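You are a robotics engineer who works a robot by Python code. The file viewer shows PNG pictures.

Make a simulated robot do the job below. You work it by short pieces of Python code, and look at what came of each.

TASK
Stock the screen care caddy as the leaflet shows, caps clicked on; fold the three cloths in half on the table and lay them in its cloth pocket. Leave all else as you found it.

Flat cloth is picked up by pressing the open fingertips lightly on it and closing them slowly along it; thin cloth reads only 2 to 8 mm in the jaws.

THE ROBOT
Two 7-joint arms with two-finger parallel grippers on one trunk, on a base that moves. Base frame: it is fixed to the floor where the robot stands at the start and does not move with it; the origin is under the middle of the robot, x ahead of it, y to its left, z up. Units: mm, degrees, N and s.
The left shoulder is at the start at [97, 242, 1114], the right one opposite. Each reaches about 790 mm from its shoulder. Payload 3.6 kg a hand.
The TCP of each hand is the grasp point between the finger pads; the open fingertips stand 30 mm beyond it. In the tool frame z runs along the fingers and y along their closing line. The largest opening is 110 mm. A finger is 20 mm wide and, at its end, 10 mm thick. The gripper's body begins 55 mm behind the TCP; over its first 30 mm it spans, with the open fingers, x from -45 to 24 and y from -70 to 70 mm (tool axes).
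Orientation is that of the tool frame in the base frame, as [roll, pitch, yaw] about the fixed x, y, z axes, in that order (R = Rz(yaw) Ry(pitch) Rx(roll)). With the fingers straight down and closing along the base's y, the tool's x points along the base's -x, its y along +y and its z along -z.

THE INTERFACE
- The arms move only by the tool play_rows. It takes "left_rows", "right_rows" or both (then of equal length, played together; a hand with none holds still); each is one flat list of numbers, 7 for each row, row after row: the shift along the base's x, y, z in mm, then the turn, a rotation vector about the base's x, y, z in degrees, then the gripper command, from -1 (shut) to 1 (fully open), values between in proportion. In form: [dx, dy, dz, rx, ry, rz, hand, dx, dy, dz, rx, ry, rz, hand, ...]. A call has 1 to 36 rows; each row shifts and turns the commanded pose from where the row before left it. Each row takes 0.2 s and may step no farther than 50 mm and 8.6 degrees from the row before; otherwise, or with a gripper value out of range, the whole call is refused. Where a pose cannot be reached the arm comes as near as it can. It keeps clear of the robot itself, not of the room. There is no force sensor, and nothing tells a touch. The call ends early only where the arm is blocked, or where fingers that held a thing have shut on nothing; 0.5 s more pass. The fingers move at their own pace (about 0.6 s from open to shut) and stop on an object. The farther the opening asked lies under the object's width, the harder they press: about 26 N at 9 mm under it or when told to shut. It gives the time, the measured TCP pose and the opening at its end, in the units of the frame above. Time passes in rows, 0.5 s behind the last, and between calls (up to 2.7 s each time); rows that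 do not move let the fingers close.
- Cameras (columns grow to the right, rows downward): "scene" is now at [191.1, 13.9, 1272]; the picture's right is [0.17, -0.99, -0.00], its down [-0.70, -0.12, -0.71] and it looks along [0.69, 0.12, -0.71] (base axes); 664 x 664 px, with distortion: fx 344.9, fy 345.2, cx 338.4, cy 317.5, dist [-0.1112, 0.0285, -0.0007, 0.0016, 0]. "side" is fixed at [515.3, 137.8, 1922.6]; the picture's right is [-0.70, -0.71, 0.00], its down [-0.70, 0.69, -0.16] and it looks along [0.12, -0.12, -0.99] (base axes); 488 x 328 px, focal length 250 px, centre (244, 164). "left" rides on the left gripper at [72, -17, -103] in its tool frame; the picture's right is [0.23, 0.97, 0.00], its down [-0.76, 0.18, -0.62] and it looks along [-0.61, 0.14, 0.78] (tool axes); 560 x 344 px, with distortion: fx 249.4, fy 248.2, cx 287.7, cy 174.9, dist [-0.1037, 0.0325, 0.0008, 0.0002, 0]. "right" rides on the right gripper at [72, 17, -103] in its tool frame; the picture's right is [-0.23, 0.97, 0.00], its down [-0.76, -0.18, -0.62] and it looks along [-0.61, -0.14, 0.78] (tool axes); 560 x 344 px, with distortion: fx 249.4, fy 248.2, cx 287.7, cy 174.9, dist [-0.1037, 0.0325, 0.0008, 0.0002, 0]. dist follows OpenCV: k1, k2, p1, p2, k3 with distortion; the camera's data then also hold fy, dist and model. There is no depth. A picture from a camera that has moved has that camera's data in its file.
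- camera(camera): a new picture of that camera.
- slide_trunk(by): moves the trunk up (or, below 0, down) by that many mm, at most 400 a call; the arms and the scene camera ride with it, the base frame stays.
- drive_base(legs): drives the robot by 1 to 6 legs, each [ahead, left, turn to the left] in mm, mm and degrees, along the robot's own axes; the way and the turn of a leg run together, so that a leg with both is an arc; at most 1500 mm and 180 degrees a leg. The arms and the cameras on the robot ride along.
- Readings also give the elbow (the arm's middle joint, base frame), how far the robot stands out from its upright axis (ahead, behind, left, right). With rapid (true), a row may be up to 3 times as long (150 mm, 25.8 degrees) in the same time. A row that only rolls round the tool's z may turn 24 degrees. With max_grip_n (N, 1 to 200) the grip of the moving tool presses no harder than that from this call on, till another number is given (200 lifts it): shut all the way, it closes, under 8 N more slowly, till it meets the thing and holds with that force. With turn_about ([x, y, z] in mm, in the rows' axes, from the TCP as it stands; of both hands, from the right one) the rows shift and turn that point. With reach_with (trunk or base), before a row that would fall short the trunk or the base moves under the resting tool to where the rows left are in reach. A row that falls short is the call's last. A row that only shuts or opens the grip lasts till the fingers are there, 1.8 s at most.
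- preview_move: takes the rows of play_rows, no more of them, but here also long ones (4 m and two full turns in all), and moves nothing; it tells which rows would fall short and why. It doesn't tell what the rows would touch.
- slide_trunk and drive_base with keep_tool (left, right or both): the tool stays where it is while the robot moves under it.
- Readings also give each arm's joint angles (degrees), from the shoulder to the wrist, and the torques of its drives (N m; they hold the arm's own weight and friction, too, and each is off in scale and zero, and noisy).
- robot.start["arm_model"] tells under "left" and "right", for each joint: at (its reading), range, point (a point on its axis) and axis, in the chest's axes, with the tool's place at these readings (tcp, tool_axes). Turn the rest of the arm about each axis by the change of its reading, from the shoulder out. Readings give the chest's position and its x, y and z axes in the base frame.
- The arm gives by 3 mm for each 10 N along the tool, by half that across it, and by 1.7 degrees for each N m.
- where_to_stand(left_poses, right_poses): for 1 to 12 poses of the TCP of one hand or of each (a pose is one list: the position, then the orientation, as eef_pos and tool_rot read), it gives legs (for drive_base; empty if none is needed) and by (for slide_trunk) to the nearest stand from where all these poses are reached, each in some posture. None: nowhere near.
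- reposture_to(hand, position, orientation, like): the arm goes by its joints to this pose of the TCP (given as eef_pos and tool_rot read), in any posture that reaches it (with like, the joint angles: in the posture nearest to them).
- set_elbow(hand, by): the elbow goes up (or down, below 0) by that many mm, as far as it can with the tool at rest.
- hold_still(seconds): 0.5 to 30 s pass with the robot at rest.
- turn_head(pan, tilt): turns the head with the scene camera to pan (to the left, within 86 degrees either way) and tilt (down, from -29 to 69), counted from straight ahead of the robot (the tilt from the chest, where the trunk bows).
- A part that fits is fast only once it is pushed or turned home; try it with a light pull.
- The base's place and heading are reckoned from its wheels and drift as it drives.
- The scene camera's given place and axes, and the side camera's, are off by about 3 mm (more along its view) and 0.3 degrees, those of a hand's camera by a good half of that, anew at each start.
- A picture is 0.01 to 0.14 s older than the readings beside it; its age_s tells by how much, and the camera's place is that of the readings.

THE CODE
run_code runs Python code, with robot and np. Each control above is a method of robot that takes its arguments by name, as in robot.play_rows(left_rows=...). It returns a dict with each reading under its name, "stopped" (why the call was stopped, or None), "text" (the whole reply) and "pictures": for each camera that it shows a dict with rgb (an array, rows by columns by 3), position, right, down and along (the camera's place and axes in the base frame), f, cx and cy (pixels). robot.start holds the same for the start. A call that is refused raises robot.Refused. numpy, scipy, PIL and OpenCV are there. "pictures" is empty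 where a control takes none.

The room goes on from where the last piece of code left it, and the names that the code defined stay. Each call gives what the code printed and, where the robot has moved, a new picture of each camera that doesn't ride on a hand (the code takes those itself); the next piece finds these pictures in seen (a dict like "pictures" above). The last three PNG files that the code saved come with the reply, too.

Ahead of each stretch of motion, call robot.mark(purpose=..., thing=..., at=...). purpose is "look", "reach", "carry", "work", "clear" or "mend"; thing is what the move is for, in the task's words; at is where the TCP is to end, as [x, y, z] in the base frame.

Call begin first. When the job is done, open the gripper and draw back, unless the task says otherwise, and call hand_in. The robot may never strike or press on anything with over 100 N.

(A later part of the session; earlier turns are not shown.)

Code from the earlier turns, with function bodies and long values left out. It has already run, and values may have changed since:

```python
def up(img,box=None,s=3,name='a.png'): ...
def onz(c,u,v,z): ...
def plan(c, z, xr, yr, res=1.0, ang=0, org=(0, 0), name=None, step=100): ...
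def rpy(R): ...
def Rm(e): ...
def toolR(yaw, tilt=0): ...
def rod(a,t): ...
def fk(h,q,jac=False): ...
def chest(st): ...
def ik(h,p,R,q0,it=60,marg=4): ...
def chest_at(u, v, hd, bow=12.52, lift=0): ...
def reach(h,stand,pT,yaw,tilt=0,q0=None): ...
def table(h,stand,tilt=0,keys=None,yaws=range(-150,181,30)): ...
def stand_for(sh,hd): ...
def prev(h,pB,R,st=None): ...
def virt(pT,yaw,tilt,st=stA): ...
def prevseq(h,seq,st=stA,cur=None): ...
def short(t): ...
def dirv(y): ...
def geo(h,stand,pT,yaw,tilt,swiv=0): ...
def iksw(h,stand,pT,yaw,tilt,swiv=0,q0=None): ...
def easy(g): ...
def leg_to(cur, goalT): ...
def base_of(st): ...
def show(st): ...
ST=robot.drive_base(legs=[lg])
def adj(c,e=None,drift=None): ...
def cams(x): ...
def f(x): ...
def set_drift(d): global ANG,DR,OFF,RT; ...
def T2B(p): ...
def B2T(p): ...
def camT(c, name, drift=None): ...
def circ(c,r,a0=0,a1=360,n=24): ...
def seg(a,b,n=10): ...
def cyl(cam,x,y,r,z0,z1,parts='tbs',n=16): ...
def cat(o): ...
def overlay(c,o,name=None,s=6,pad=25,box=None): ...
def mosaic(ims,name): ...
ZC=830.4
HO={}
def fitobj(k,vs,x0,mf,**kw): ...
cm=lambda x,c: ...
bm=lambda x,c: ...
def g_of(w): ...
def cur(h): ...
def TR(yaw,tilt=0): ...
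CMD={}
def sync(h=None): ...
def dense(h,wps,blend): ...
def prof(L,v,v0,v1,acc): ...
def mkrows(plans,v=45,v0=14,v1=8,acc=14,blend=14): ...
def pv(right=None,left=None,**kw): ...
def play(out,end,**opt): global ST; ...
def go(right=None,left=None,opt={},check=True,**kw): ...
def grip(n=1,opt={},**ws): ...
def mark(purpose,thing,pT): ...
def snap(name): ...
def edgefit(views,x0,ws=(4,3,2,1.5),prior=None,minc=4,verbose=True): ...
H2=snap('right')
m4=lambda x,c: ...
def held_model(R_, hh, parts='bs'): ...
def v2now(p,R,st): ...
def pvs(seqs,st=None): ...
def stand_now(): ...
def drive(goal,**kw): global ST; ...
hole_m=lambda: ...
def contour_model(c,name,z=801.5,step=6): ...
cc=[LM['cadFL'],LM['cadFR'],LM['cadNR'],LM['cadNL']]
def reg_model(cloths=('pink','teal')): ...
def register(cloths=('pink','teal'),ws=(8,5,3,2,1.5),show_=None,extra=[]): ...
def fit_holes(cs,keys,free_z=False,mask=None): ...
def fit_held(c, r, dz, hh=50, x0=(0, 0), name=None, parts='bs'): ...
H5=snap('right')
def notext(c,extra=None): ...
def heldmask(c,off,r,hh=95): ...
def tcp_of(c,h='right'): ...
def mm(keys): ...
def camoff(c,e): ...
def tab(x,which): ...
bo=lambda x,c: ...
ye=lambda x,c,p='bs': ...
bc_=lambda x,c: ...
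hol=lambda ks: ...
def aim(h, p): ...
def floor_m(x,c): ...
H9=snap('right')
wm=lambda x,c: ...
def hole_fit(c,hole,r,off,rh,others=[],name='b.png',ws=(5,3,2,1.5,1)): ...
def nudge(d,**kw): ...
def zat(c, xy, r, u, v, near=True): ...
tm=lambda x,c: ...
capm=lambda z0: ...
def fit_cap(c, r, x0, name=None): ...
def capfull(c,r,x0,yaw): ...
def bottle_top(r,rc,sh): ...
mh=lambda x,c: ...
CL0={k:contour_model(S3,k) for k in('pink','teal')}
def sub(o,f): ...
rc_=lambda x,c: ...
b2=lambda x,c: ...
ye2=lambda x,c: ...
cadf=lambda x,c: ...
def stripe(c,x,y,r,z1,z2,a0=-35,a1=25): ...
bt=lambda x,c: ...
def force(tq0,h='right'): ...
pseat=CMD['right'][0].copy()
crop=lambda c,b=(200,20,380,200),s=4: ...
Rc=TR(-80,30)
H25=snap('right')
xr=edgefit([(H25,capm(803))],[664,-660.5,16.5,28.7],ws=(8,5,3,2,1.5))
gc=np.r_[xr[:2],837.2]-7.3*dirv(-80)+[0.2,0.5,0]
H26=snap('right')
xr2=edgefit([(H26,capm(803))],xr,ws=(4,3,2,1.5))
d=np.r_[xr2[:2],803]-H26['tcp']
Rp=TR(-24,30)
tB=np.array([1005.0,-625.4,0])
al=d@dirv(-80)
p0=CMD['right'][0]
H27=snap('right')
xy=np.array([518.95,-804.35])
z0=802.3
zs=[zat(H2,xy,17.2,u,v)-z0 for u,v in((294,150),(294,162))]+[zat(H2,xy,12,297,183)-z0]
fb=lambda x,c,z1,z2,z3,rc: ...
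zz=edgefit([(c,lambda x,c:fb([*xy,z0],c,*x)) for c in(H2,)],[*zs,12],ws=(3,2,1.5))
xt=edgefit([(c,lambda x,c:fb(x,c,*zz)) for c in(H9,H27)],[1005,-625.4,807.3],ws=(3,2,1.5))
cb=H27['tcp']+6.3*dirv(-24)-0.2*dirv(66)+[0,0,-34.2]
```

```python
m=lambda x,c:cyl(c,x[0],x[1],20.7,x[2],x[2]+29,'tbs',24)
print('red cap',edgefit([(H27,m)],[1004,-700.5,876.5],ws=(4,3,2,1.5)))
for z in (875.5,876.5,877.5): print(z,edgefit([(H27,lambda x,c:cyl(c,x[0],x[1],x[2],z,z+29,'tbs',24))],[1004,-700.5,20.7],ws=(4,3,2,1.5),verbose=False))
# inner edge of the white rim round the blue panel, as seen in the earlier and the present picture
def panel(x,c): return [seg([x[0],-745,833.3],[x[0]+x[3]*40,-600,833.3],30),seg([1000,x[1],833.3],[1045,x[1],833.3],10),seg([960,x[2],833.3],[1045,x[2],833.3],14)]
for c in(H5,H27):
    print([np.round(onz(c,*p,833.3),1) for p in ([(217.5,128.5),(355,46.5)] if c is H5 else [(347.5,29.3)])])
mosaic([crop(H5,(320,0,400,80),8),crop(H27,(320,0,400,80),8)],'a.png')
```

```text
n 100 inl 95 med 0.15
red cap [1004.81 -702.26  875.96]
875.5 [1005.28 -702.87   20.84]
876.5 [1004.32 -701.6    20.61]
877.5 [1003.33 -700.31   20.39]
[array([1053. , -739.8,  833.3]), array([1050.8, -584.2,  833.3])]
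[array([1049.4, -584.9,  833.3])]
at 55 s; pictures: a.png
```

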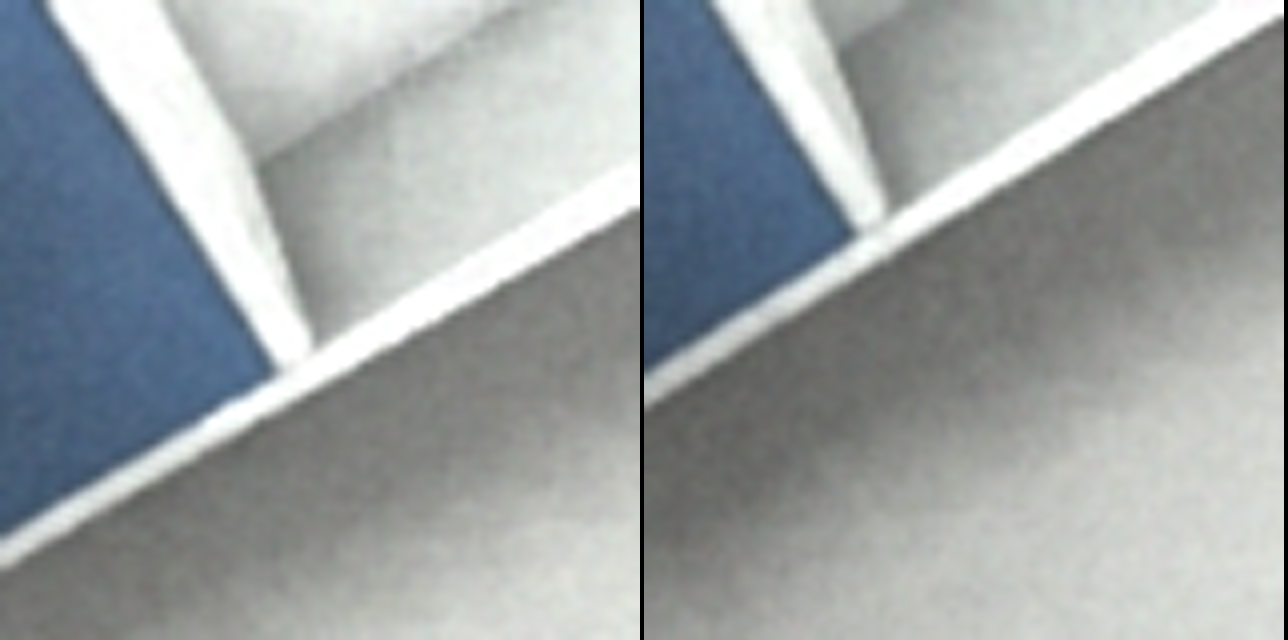

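```python
mark('work','blue cap',CMD['right'][0]+[-2.7,1.2,-35])
p0=CMD['right'][0].copy();d=np.array([-2.7,1.1,0])
go(right=[(p0+d+[0,0,-8],None),(p0+d+[0,0,-21.5],None)],v=9,v0=8,v1=5,blend=0,check=False)
H28=snap('right');H28['tcp']=cur('right')[0];tq0=np.array(ST['right_joint torques'])
xt=edgefit([(H28,lambda x,c:fb([*x,807.3],c,*zz))],[1002.6,-625.7],ws=(3,2,1.5));print('bottle',xt)
ims=[];xcp=capfull(H28,16.75,[6.3,-0.2,-34.2,29,0,0],-24)
cb=H28['tcp']+6.3*dirv(-24)+xcp[1]*dirv(66)+[0,0,-34.2];print('cap',cb,'diff',xt-cb[:2])
overlay(H28,fb([*xt,807.3],H28,*zz)+cyl(H28,*cb[:2],16.7,cb[2],cb[2]+29),'b.png',6,pad=20)
```

```text
right 4 rows; at [ 997.63 -621.9   931.1 ] err [ 0.7  0.  -0.4] rot err [0.08 0.18 0.1 ] w 33.0 q [ 111.   30. -111.   63. -125.   77. -134.] elb [ 662. -724. 1145.]
  n 86 inl 84 med 0.19
bottle [1002.7  -625.44]
  n 91 inl 83 med 0.18
[  8.82  -0.59 -36.52  30.21   1.05  -0.38]
cap [1003.15 -625.01  896.9 ] diff [-0.45 -0.43]
at 56 s; pictures: scene, side, b.png
```

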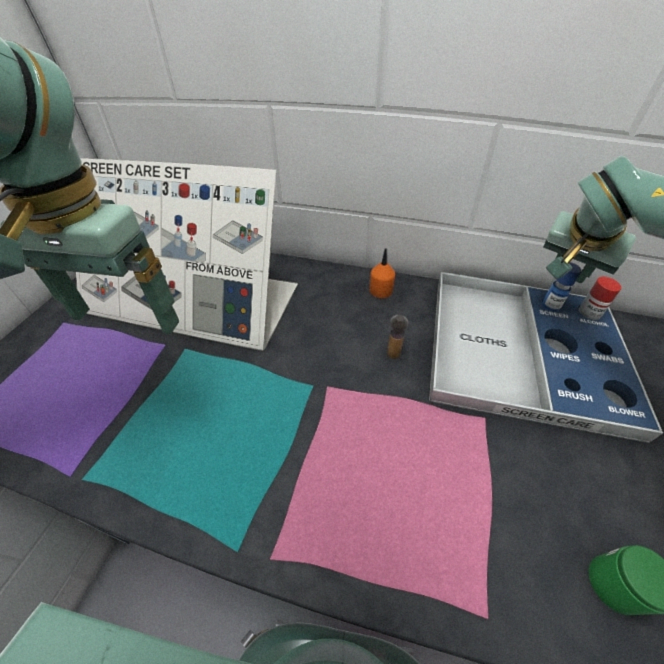

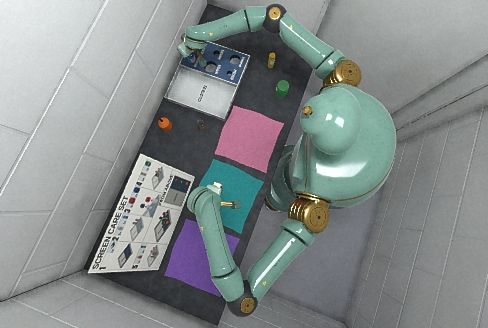

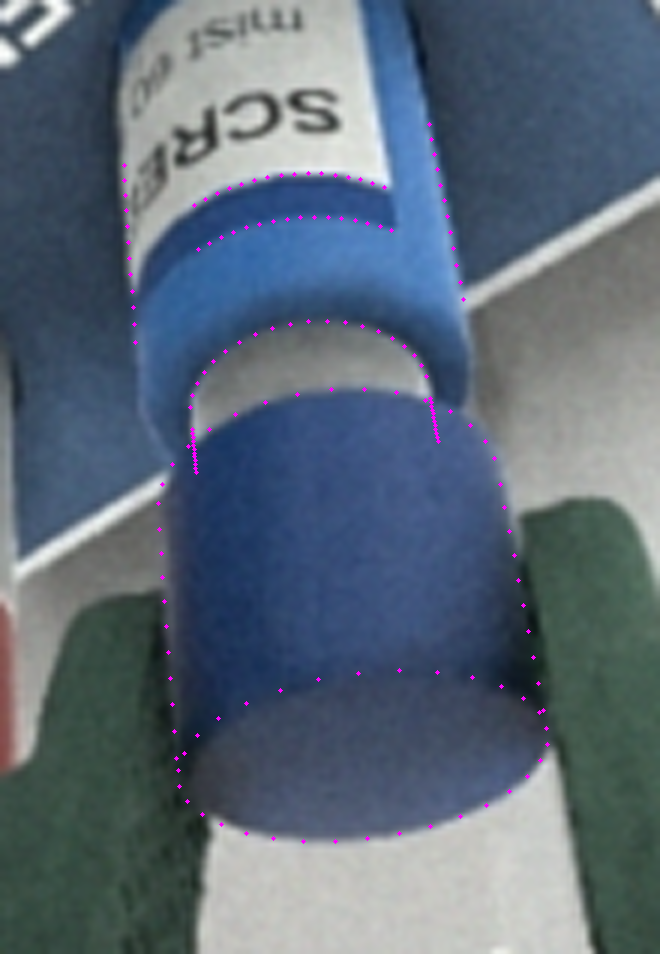

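```python
nudge(np.array([-0.5,-0.4,-12.0]),v=4,v0=4,v1=3)
e=cur('right')[0][2]-CMD['right'][0][2];H29=snap('right');print(force(tq0))
assert e<2.5
pseat=CMD['right'][0].copy()
nudge(np.array([0,0,-7.5])+1.3*dirv(-24),v=3,v0=3,v1=2);print(force(tq0))
H30=snap('right');zseat=cur('right')[0][2]
go(right=[(np.r_[pseat[:2],zseat+5.5],None)],v=6,v0=5,v1=4,check=False)
H31=snap('right')
mosaic([crop(c,(220,10,350,190),4) for c in(H29,H30,H31)],'b.png')
```

```text
right 4 rows; at [ 995.91 -623.12  920.2 ] err [-0.52 -0.81  0.7 ] rot err [ 0.08 -0.04  0.15] w 33.0 q [ 110.   30. -111.   63. -126.   76. -132.] elb [ 662. -726. 1140.]
[-2.38 -0.13 -1.54  0.17  0.4   0.26 -0.04]
right 3 rows; at [ 996.37 -622.56  919.1 ] err [-1.24  0.28  7.1 ] rot err [ 0.12 -0.16  0.1 ] w 33.0 q [ 110.   30. -111.   62. -126.   75. -133.] elb [ 663. -724. 1138.]
[-9.73 -1.19 -3.3   0.52  1.2   0.68 -0.03]
right 3 rows; at [ 996.09 -623.2   923.3 ] err [-0.33 -0.89 -1.3 ] rot err [0.08 0.18 0.1 ] w 33.0 q [ 110.   31. -111.   63. -126.   76. -133.] elb [ 661. -725. 1142.]
at 59 s; pictures: scene, side, b.png
```

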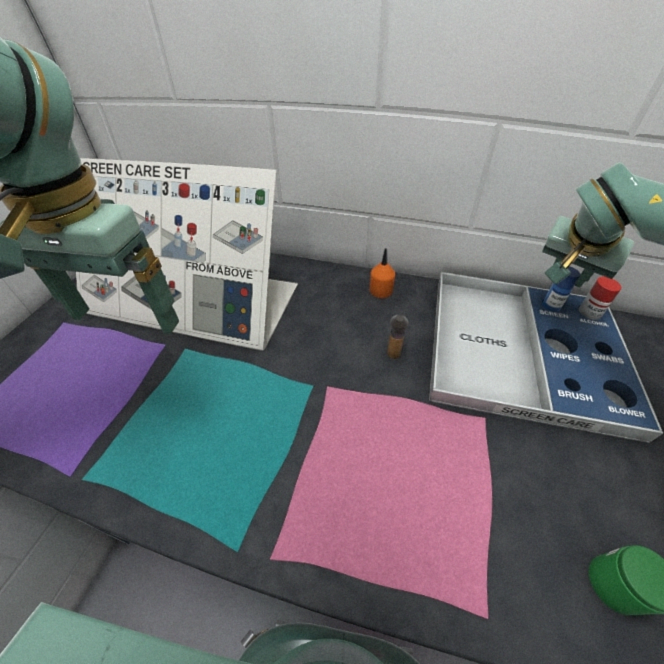

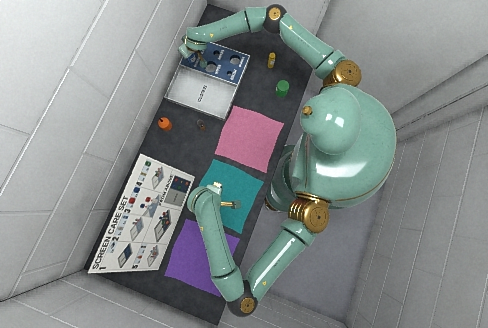

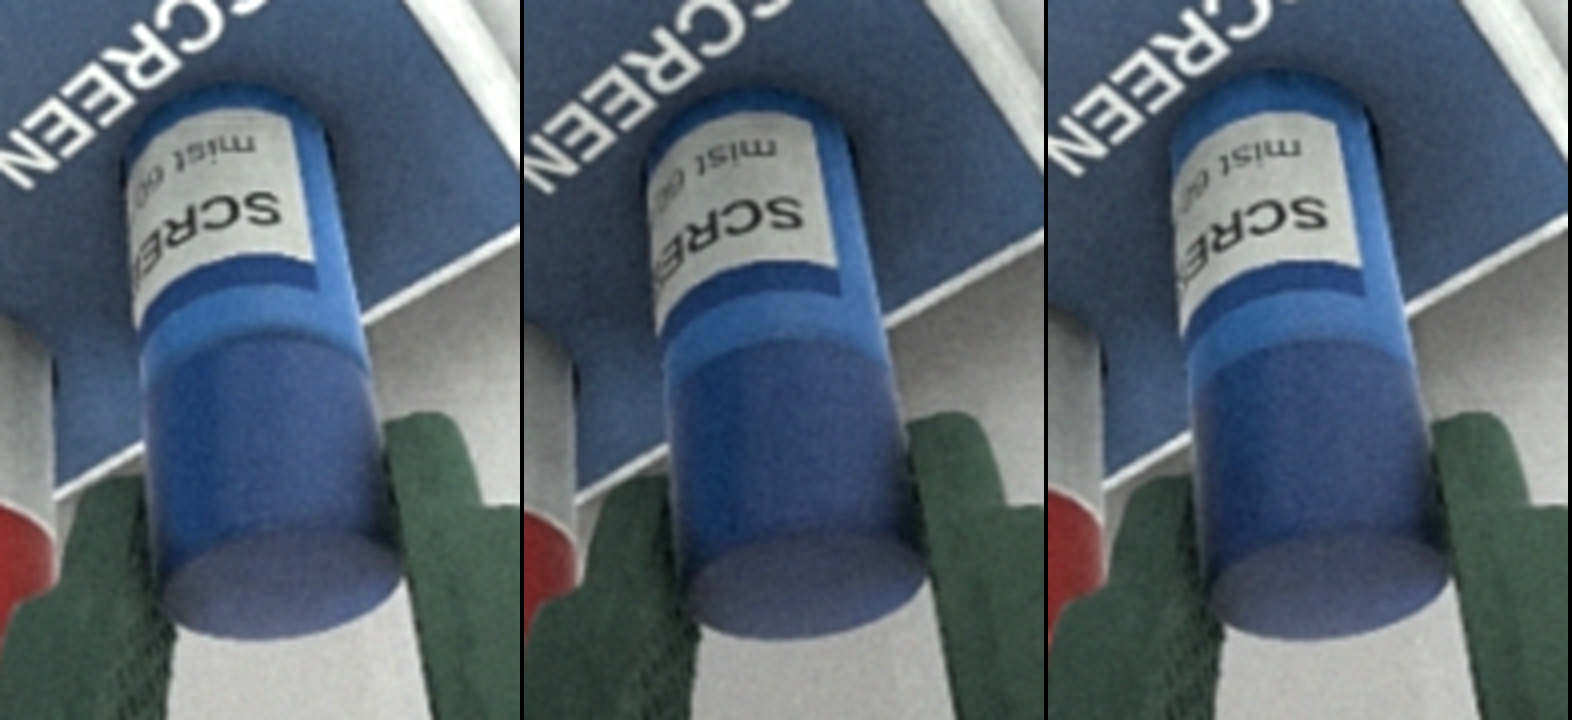

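```python
p0=CMD['right'][0];ret=[(p0-70*Rp[:,2],Rp,None),([850,-640,960],TR(-40,30),None)]
for M in [(145,-390,5.4),(130,-400,5.4),(150,-420,5.4)]:
  for yy,yg in ((-55,-70),(-65,-85)):
    Ry=TR(yy,30);Rg=TR(yg,30);R2=TR(-22,30);R3=TR(-12,30)
    gy=np.array([651,-758,865.]);gg=np.array([557,-651,865.])-10*dirv(yg)
    s=ret+[(gy-90*Ry[:,2],Ry),(gy,Ry),(gy+[10,0,70],Ry),([910,-704,930],R2),([910,-704,868],R2),([865,-685,950],R2),(gg-70*Rg[:,2]+[10,0,0],Rg),(gg,Rg),(gg+[15,0,65],Rg),([900,-627,930],R3),([900,-627,868],R3)]
    print(M,yy,yg,pvs({'right':s},M),*[np.array([q['d'],q['ab'],q['bend']]).round() if q else None for q in(geo('right',M,gy,yy,30),geo('right',M,gg,yg,30),geo('right',M,[910,-704,868],-22,30))])
```

```text
(145, -390, 5.4) -55 -70 ok [347.  66.  90.] [279.  49. 110.] [565.  29.  60.]
(145, -390, 5.4) -65 -85 ok [360.  63.  95.] [305.  47. 112.] [565.  29.  60.]
(130, -400, 5.4) -55 -70 ok [360.  63.  91.] [295.  46. 109.] [579.  24.  59.]
(130, -400, 5.4) -65 -85 ok [373.  60.  95.] [321.  44. 112.] [579.  24.  59.]
(150, -420, 5.4) -55 -70 ok [339.  62.  93.] [283.  42. 111.] [559.  28.  62.]
(150, -420, 5.4) -65 -85 ok [352.  60.  98.] [309.  40. 112.] [559.  28.  62.]
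at 59 s; pictures: scene, side
```

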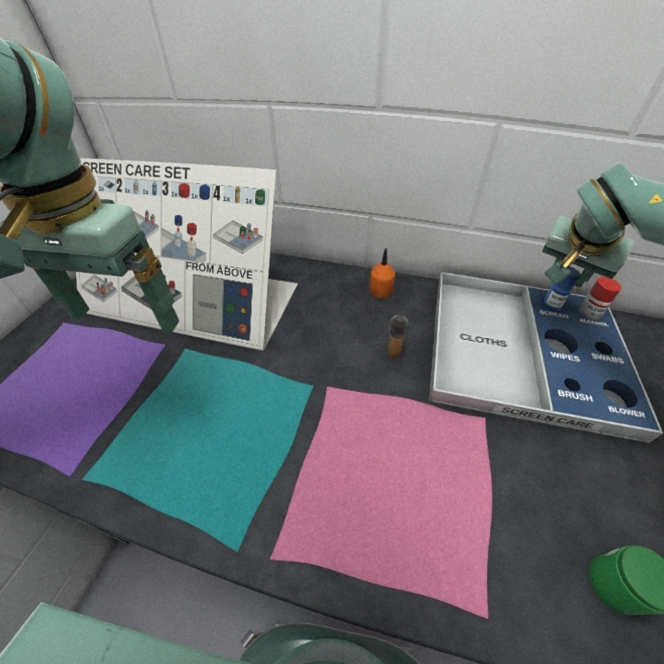

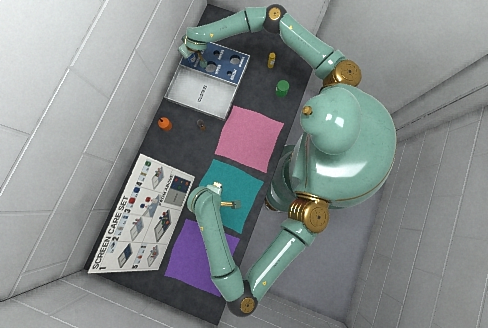

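```python
go(right=[(np.r_[pseat[:2],zseat-0.3],None)],v=4,v0=4,v1=3,check=False)
mark('clear','blue cap',CMD['right'][0]-60*Rp[:,2])
grip(right=g_of(56))
go(right=[(CMD['right'][0]-60*Rp[:,2],None)],v=30)
M=(145,-405,5.4)
Ry=TR(-60,30);gy=np.array([651.5,-758,865.])-2*dirv(-60)
mark('reach','yellow swabs tube',gy)
drive(M)
def reg_model(cloths=('pink','teal')):
    return [circ([*HO[k][:2],ZC],HO[k][2]+.5) for k in OPEN]+[seg(cc[i],cc[(i+1)%4],20) for i in (0,1,3)]+[CL0[k] for k in cloths]
OPEN=['h_wipes','h_swabs','h_brush','h_blow']
S4=register(show_='a.png')
go(right=[(gy-90*Ry[:,2],Ry)])
H32=snap('right')
ym=lambda z:(lambda x,c:cyl(c,x[0],x[1],x[2],z,z+66,'bs',24))
xy_=edgefit([(H32,ym(803))],[651.5,-758,14],ws=(8,5,3,2,1.5));print(xy_)
overlay(H32,ym(803)(xy_,H32),'b.png',2.5,box=(0,0,560,344))
```

```text
right 2 rows; at [ 996.19 -623.24  919.1 ] err [-0.24 -0.93  0.3 ] rot err [0.12 0.06 0.05] w 33.0 q [ 110.   30. -111.   63. -126.   76. -132.] elb [ 662. -726. 1139.]
right 1 rows; at [ 996.13 -623.11  917.8 ] err [-0.29 -0.8  -1.  ] rot err [0.12 0.06 0.15] w 56.0 q [ 110.   30. -111.   63. -126.   76. -132.] elb [ 662. -725. 1139.]
right 4 rows; at [ 969.21 -611.3   970.  ] err [ 0.19 -1.19 -0.76] rot err [ 0.  -0.   0.1] w 56.0 q [ 118.   34. -112.   74. -127.   83. -131.] elb [ 650. -741. 1174.]
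leg [-104.91   -9.32    0.  ] stopped None stand [ 146.31 -405.69    5.3 ] R [ 865.78 -632.52  970.4 ] L [ 524.49  -73.9  1040.6 ]
  n 372 inl 329 med 0.30
drift step [ 0.93 -2.49  0.21] stand [ 146.14 -408.35    5.51]
right 9 rows; at [ 628.51 -717.65  942.7 ] err [ 0.51 -0.35 -0.24] rot err [ 0.09 -0.15 -0.09] w 56.0 q [ 132.   61. -126.  129. -146.  114.  -86.] elb [ 451. -883. 1185.]
  n 52 inl 52 med 0.09
[ 651.85 -761.16   14.25]
at 66 s; pictures: scene, side, a.png, b.png
```

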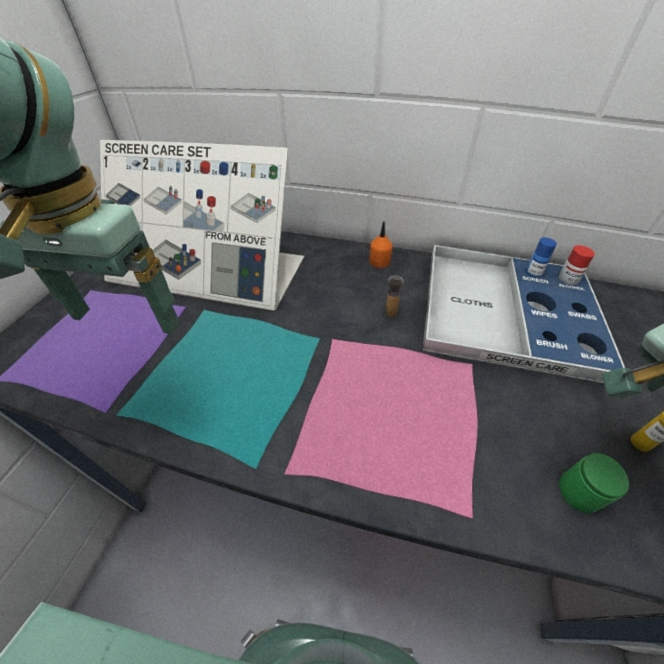

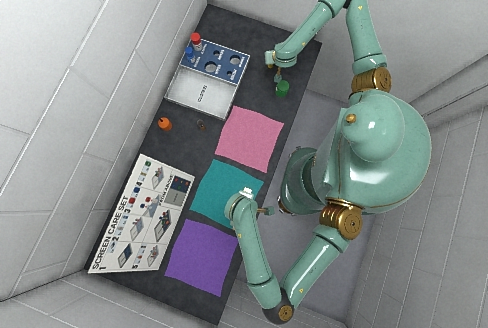

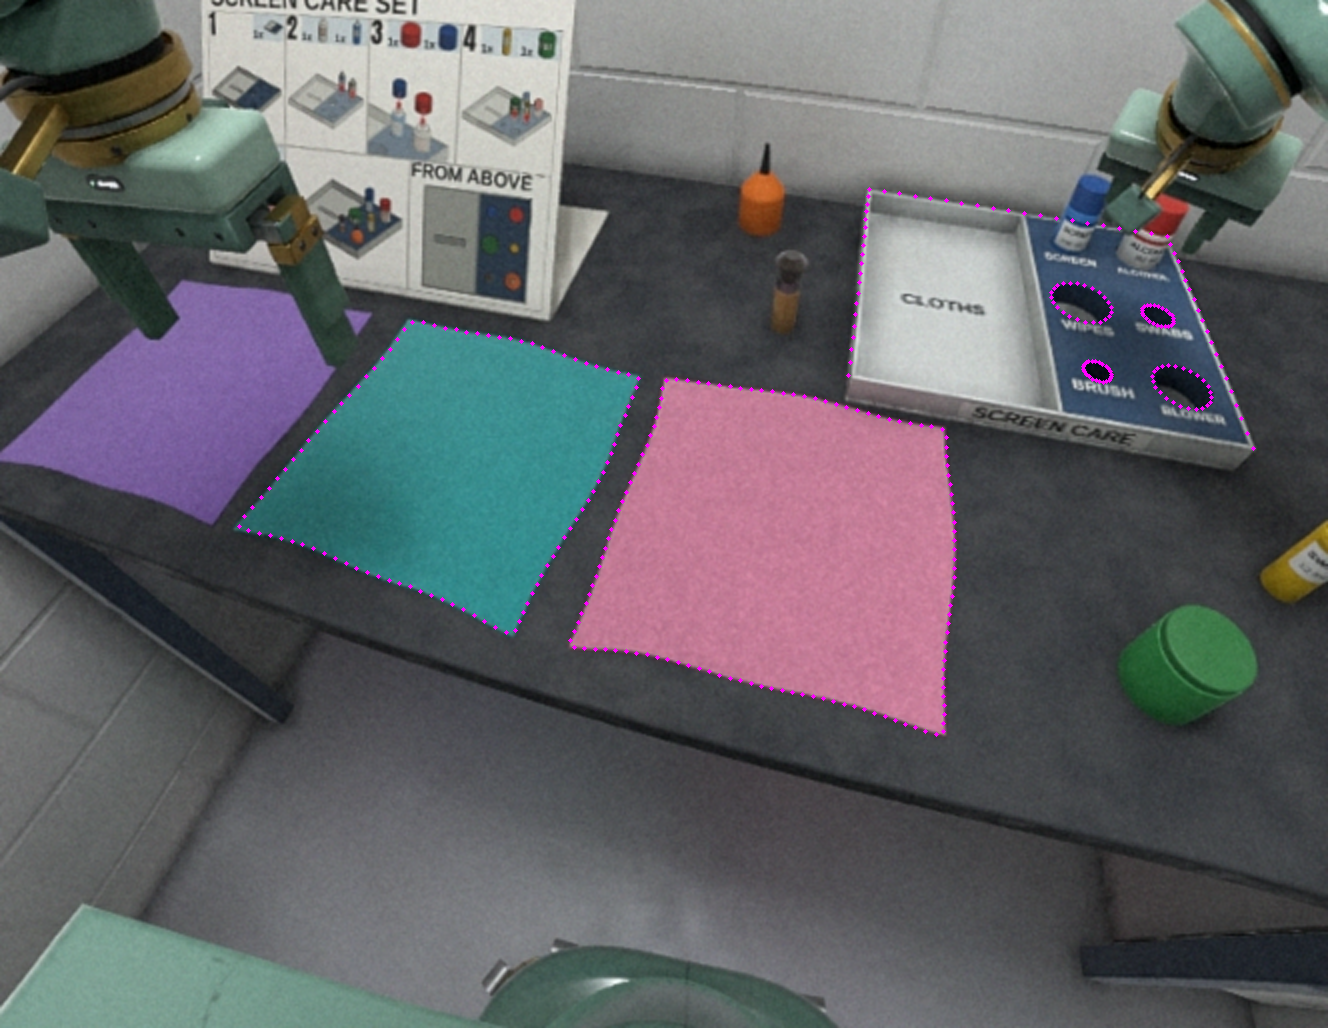

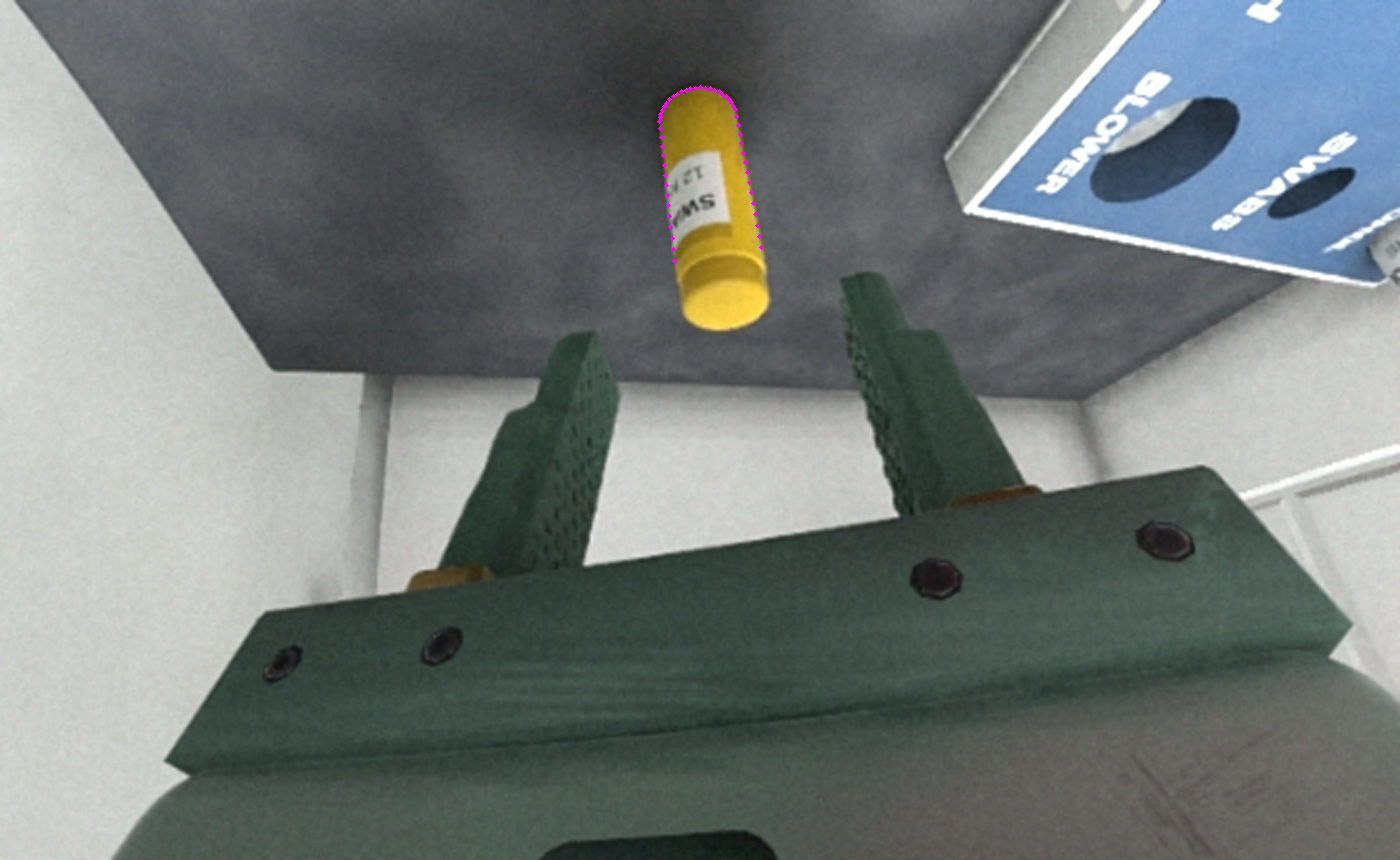

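```python
gy=np.r_[xy_[:2],864.3]-2*dirv(-60)+[0,0.4,0]
go(right=[(gy,Ry)],v=35)
H33=snap('right');H33['tcp']=cur('right')[0]
for z in (801,802,803,804,805):
    print(z,*[edgefit([(c,ym(z))],xy_,verbose=False) for c in(H32,H33)])
x=edgefit([(H33,ym(803))],xy_,verbose=False);d=np.r_[x[:2],803]-H33['tcp'];print('along',d@dirv(-60),'across',d@dirv(30),d[2],x[2])
assert abs(d@dirv(30))<2.5
grip(right=-1)
ry,dzy,al=x[2],-d[2],d@dirv(-60)
Rp=TR(-25,30);holeS=np.array([910,-704,833.3])
mark('carry','yellow swabs tube',holeS+[0,0,34])
p0=CMD['right'][0]
go(right=[(p0+[3,3,65],None),([800,-730,935],TR(-38,30)),(holeS-al*dirv(-25)+[0,0,dzy+26],Rp)],v0=10)
H34=snap('right');H34['tcp']=cur('right')[0]
hy=fit_held(H34,ry,dzy,30,(al*dirv(-25))[:2])
holeS=hole_fit(H34,holeS,15.3,hy,ry,ws=(8,5,3,2,1.5,1))
up(H34,None,2,'a.png')
```

```text
right 5 rows; at [ 651.37 -759.13  863.8 ] err [ 0.52 -0.11 -0.5 ] rot err [ 0.17 -0.1  -0.09] w 56.0 q [ 121.   64. -129.  121. -151.  101.  -84.] elb [ 449. -893. 1145.]
801 [ 652.52 -762.7    14.4 ] [ 652.95 -761.78   14.42]
802 [ 652.19 -761.93   14.33] [ 652.58 -760.82   14.28]
803 [ 651.85 -761.16   14.25] [ 652.2  -759.9    14.16]
804 [ 651.51 -760.38   14.18] [ 651.82 -758.97   14.04]
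805 [ 651.18 -759.6    14.1 ] [ 651.45 -758.03   13.91]
along 1.0719780552472282 across 0.33256883711142154 -60.79999999999984 14.15774828869588
right 1 rows; at [ 652.1  -759.22  864.2 ] err [ 1.24 -0.2  -0.1 ] rot err [ 0.17 -0.1  -0.09] w 26.8 q [ 121.   64. -129.  120. -151.  101.  -84.] elb [ 449. -893. 1145.]
right 11 rows; at [ 909.61 -703.65  920.6 ] err [ 0.58 -0.1   0.5 ] rot err [0.12 0.05 0.06] w 26.8 q [ 110.   33. -112.   56. -121.   72. -140.] elb [ 556. -761. 1136.]
held off [ 0.43 -0.43] along/across 0.5756021563937674 -0.209536604970041
  n 46 inl 46 med 0.10
hole [ 911.66 -702.77] held bottom [ 910.04 -704.08  859.8 ] diff [1.62 1.31]
at 71 s; pictures: scene, side, b.png, a.png
```

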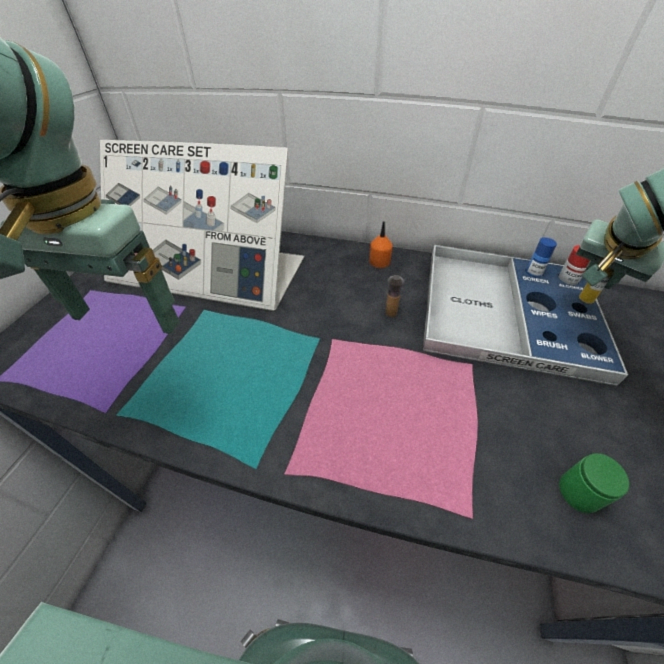

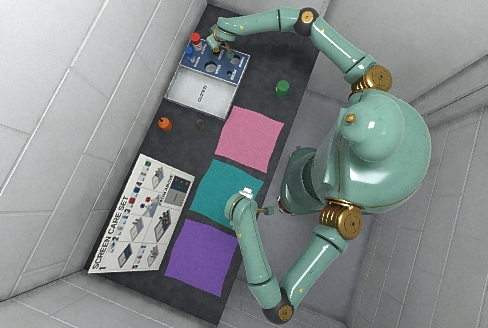

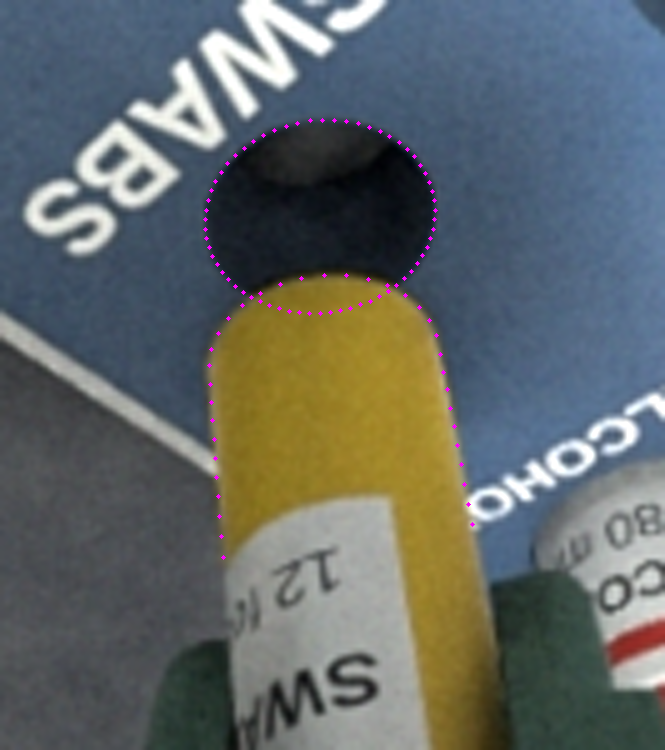

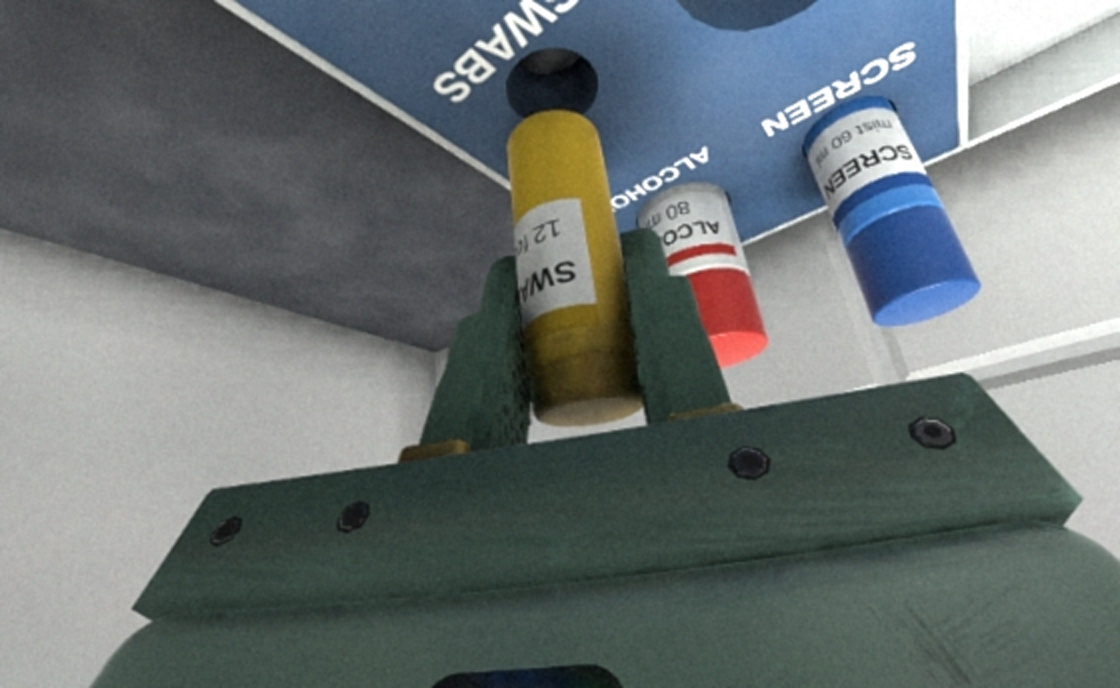

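```python
def to_rim(c,hole,rh,off,r,hh=30):
    nudge((hole+[0,0,4]-(c['tcp']+off))*[.85,.85,1],v=14,v0=8,v1=6)
    c=snap('right');c['tcp']=cur('right')[0]
    off=fit_held(c,r,-off[2],hh,off[:2]);hole=hole_fit(c,hole,rh,off,r,ws=(3,2,1.5,1),name='a.png')
    return c,hole,off
def start_in(c,hole,off):
    d=np.r_[(hole-(c['tcp']+off))[:2]*.8,0];assert np.linalg.norm(d)<2.5
    p0=CMD['right'][0].copy()
    go(right=[(p0+d+[0,0,-1],None),(p0+d+[0,0,-11],None)],v=5,v0=3,v1=4,acc=2,blend=0,check=False)
    c=snap('right');up(c,(150,0,400,220),3,'b.png');return c
H35,holeS,hy=to_rim(H34,holeS,15.3,hy,ry)
H36=start_in(H35,holeS,hy)
```

```text
right 3 rows; at [ 911.32 -702.96  898.1 ] err [ 0.91 -0.53  0.5 ] rot err [0.16 0.14 0.06] w 26.8 q [ 107.   33. -112.   55. -121.   69. -139.] elb [ 557. -757. 1123.]
held off [ 0.11 -0.41] along/across 0.27161179225920135 -0.32862715886107113
  n 29 inl 29 med 0.12
hole [ 911.96 -702.84] held bottom [ 911.42 -703.37  837.3 ] diff [0.54 0.53]
right 3 rows; at [ 911.01 -702.4   886.5 ] err [ 0.18 -0.39 -0.1 ] rot err [0.24 0.11 0.11] w 26.8 q [ 106.   32. -112.   54. -121.   68. -138.] elb [ 558. -756. 1117.]
at 73 s; pictures: scene, side, a.png, b.png
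```

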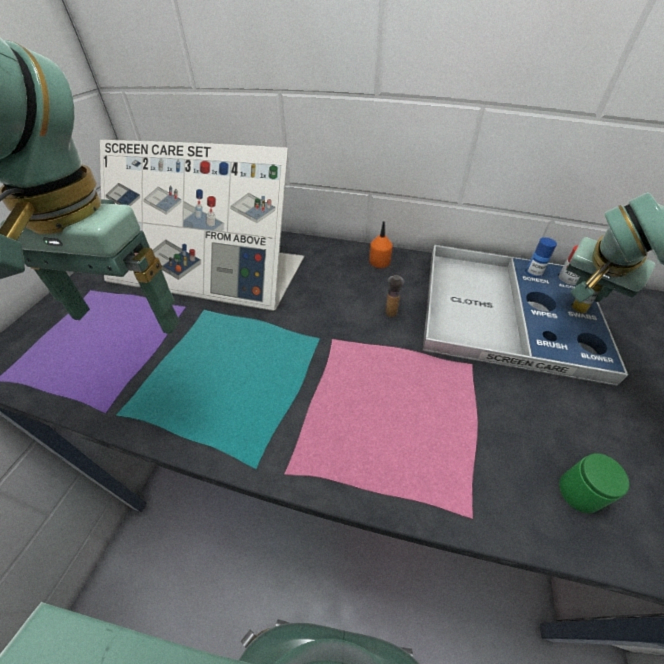

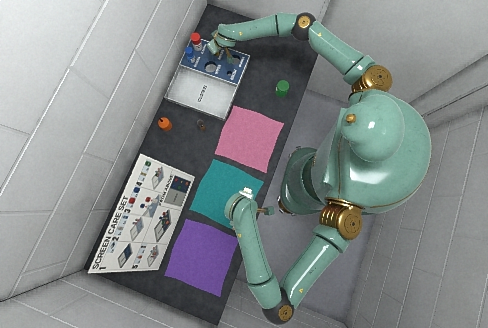

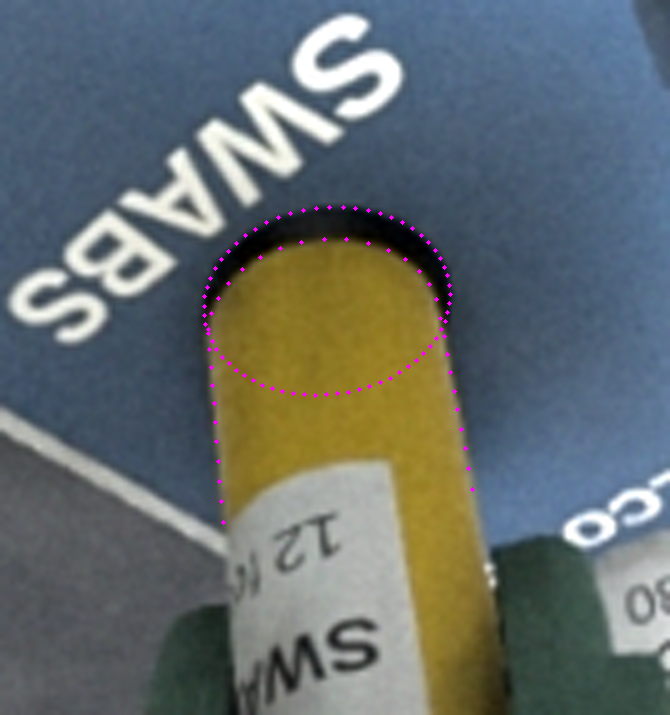

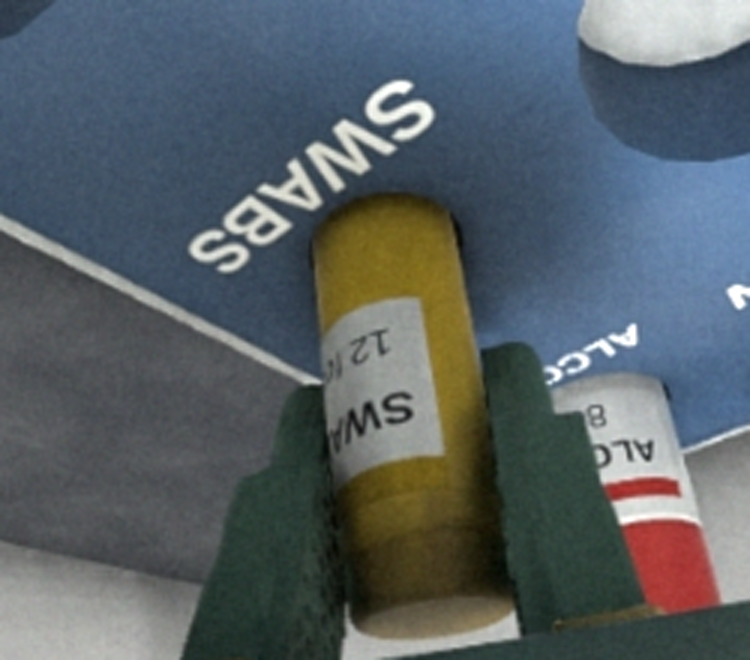

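```python
nudge(np.array([0,0,-18.6]),v=9,v0=8,v1=4)
mark('clear','yellow swabs tube',CMD['right'][0]-90*Rp[:,2])
grip(right=g_of(46))
Rg=TR(-80,30);gg=np.array([557.5,-652,864.5])-9*dirv(-80)
mark('reach','green wipes tub',gg)
go(right=[(CMD['right'][0]-90*Rp[:,2],None),([690,-635,950],TR(-58,30),g_of(82)),(gg-72*Rg[:,2]+[6,0,0],Rg)])
H37=snap('right')
gm=lambda z:(lambda x,c:cyl(c,x[0],x[1],x[2],z,z+48,'bs',28))
xg=edgefit([(H37,gm(803))],[557.5,-652,27.4],ws=(8,5,3,2,1.5));print(xg)
overlay(H37,gm(803)(xg,H37),'b.png',2.5,box=(0,0,560,344))
```

```text
right 3 rows; at [ 911.55 -702.41  869.1 ] err [ 0.72 -0.4   1.1 ] rot err [0.16 0.14 0.06] w 26.8 q [ 104.   32. -111.   53. -121.   66. -137.] elb [ 560. -752. 1107.]
right 1 rows; at [ 910.99 -702.71  868.2 ] err [ 0.15 -0.71  0.2 ] rot err [0.16 0.14 0.06] w 45.8 q [ 104.   32. -112.   53. -121.   66. -137.] elb [ 559. -753. 1107.]
right 13 rows; at [ 555.97 -607.81  927.5 ] err [ 0.28 -0.12  0.65] rot err [-0.23  0.14  0.11] w 81.2 q [ 122.   38. -115.  132. -134.  125.  -49.] elb [ 533. -788. 1187.]
  n 60 inl 56 med 0.15
[ 556.02 -656.45   28.48]
at 78 s; pictures: scene, side, b.png
```

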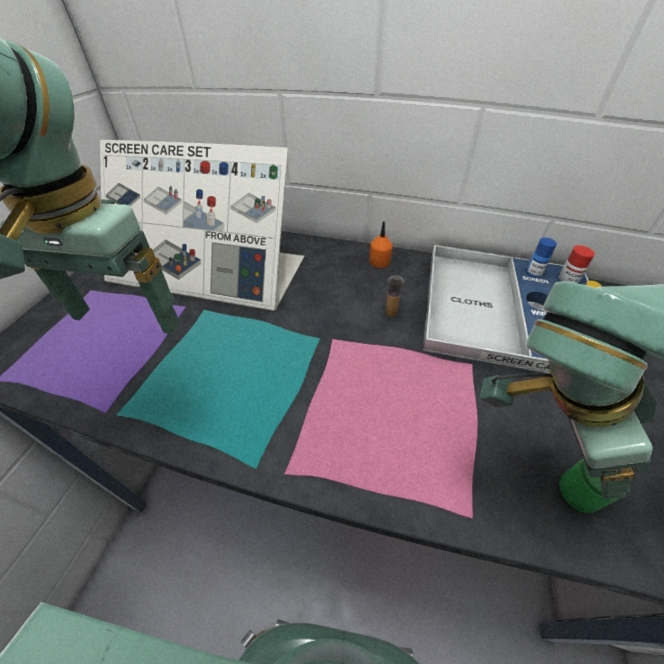

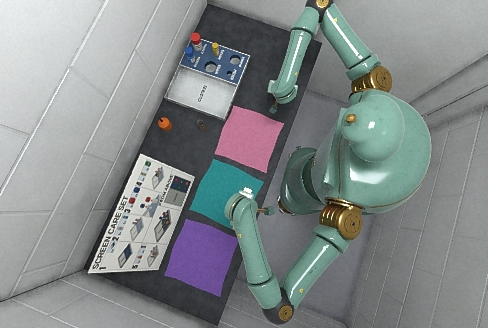

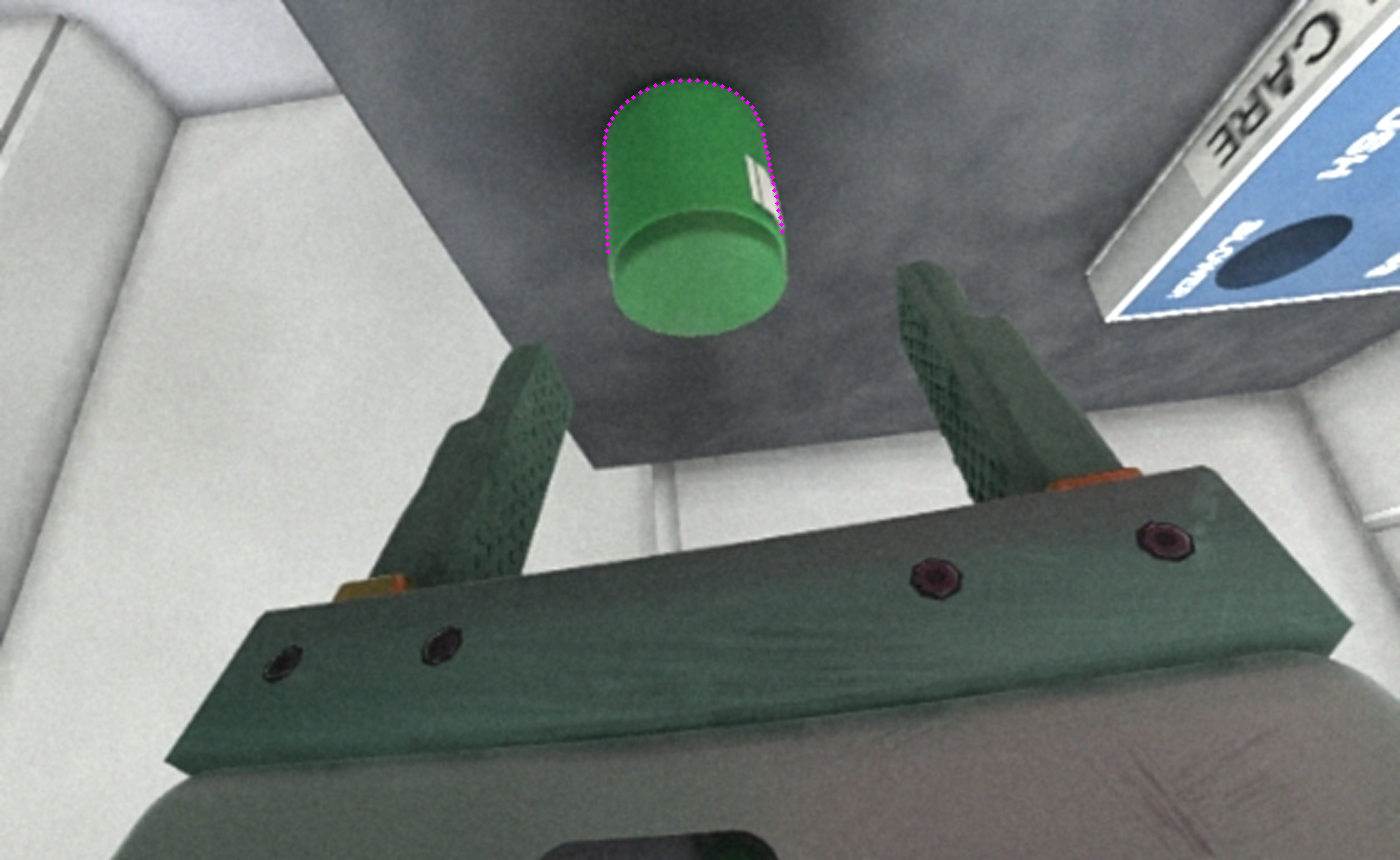

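```python
gg=np.r_[xg[:2],863.3]-9*dirv(-80)+[0,1.0,0]
go(right=[(gg,Rg)],v=30)
H38=snap('right');H38['tcp']=cur('right')[0]
for z in (802,803,804,805):
    print(z,*[edgefit([(c,gm(z))],xg,verbose=False) for c in(H37,H38)])
x=edgefit([(H38,gm(803.3))],xg,verbose=False);d=np.r_[x[:2],803.3]-H38['tcp'];print('along',d@dirv(-80),'across',d@dirv(10),d[2],x[2])
assert abs(d@dirv(10))<2.5
grip(right=-1)
rg,dzg,al=x[2],-d[2],d@dirv(-80)
Rp=TR(-12,30);holeW=np.array([910.8,-627.7,833.3])
mark('carry','green wipes tub',holeW+[0,0,34])
p0=CMD['right'][0]
go(right=[(p0+[8,3,62],None),([750,-630,928],TR(-42,30)),(holeW-al*dirv(-12)+[0,0,dzg+26],Rp)],v0=10)
H39=snap('right');H39['tcp']=cur('right')[0]
hg=fit_held(H39,rg,dzg,25,(al*dirv(-12))[:2])
fit_r=lambda c,hole,r,off,rh:edgefit([(c,lambda x,c:[circ([x[0],x[1],hole[2]],x[2],n=64)],notext(c,heldmask(c,off,rh)))],[*hole[:2],r],ws=(8,5,3,2,1.5))
xr_=fit_r(H39,holeW,29.4,hg,rg);print('free r',xr_)
holeW=hole_fit(H39,np.r_[xr_[:2],833.3],xr_[2],hg,rg,ws=(3,2,1.5,1))
```

```text
right 5 rows; at [ 555.   -647.07  863.9 ] err [ 0.54 -0.48  0.6 ] rot err [-0.   -0.    0.01] w 81.2 q [ 115.   44. -123.  132. -143.  118.  -46.] elb [ 524. -816. 1150.]
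802 [ 556.03 -657.37   28.64] [ 555.96 -656.59   28.77]
803 [ 556.02 -656.45   28.48] [ 555.92 -655.51   28.52]
804 [ 556.   -655.53   28.32] [ 555.89 -654.45   28.29]
805 [ 555.98 -654.61   28.15] [ 555.86 -653.4    28.05]
along 8.16174633385736 across -0.5116923251642846 -60.59999999999991 28.45243067707616
right 1 rows; at [ 555.01 -647.29  863.9 ] err [ 0.55 -0.7   0.6 ] rot err [-0.02  0.09  0.06] w 54.3 q [ 115.   44. -123.  132. -143.  118.  -46.] elb [ 524. -816. 1151.]
right 14 rows; at [ 903.14 -626.75  920.1 ] err [ 0.33 -0.75  0.2 ] rot err [-0.17  0.04  0.11] w 54.3 q [ 110.   30. -112.   62. -119.   68. -142.] elb [ 561. -744. 1142.]
held off [ 7.82 -2.24] along/across 8.112154061782618 -0.580146620636724
  n 37 inl 37 med 0.23
free r [ 908.73 -628.27   29.42]
  n 37 inl 37 med 0.23
hole [ 908.73 -628.27] held bottom [ 910.96 -628.99  859.5 ] diff [-2.23  0.72]
at 83 s; pictures: scene, side, b.png
```

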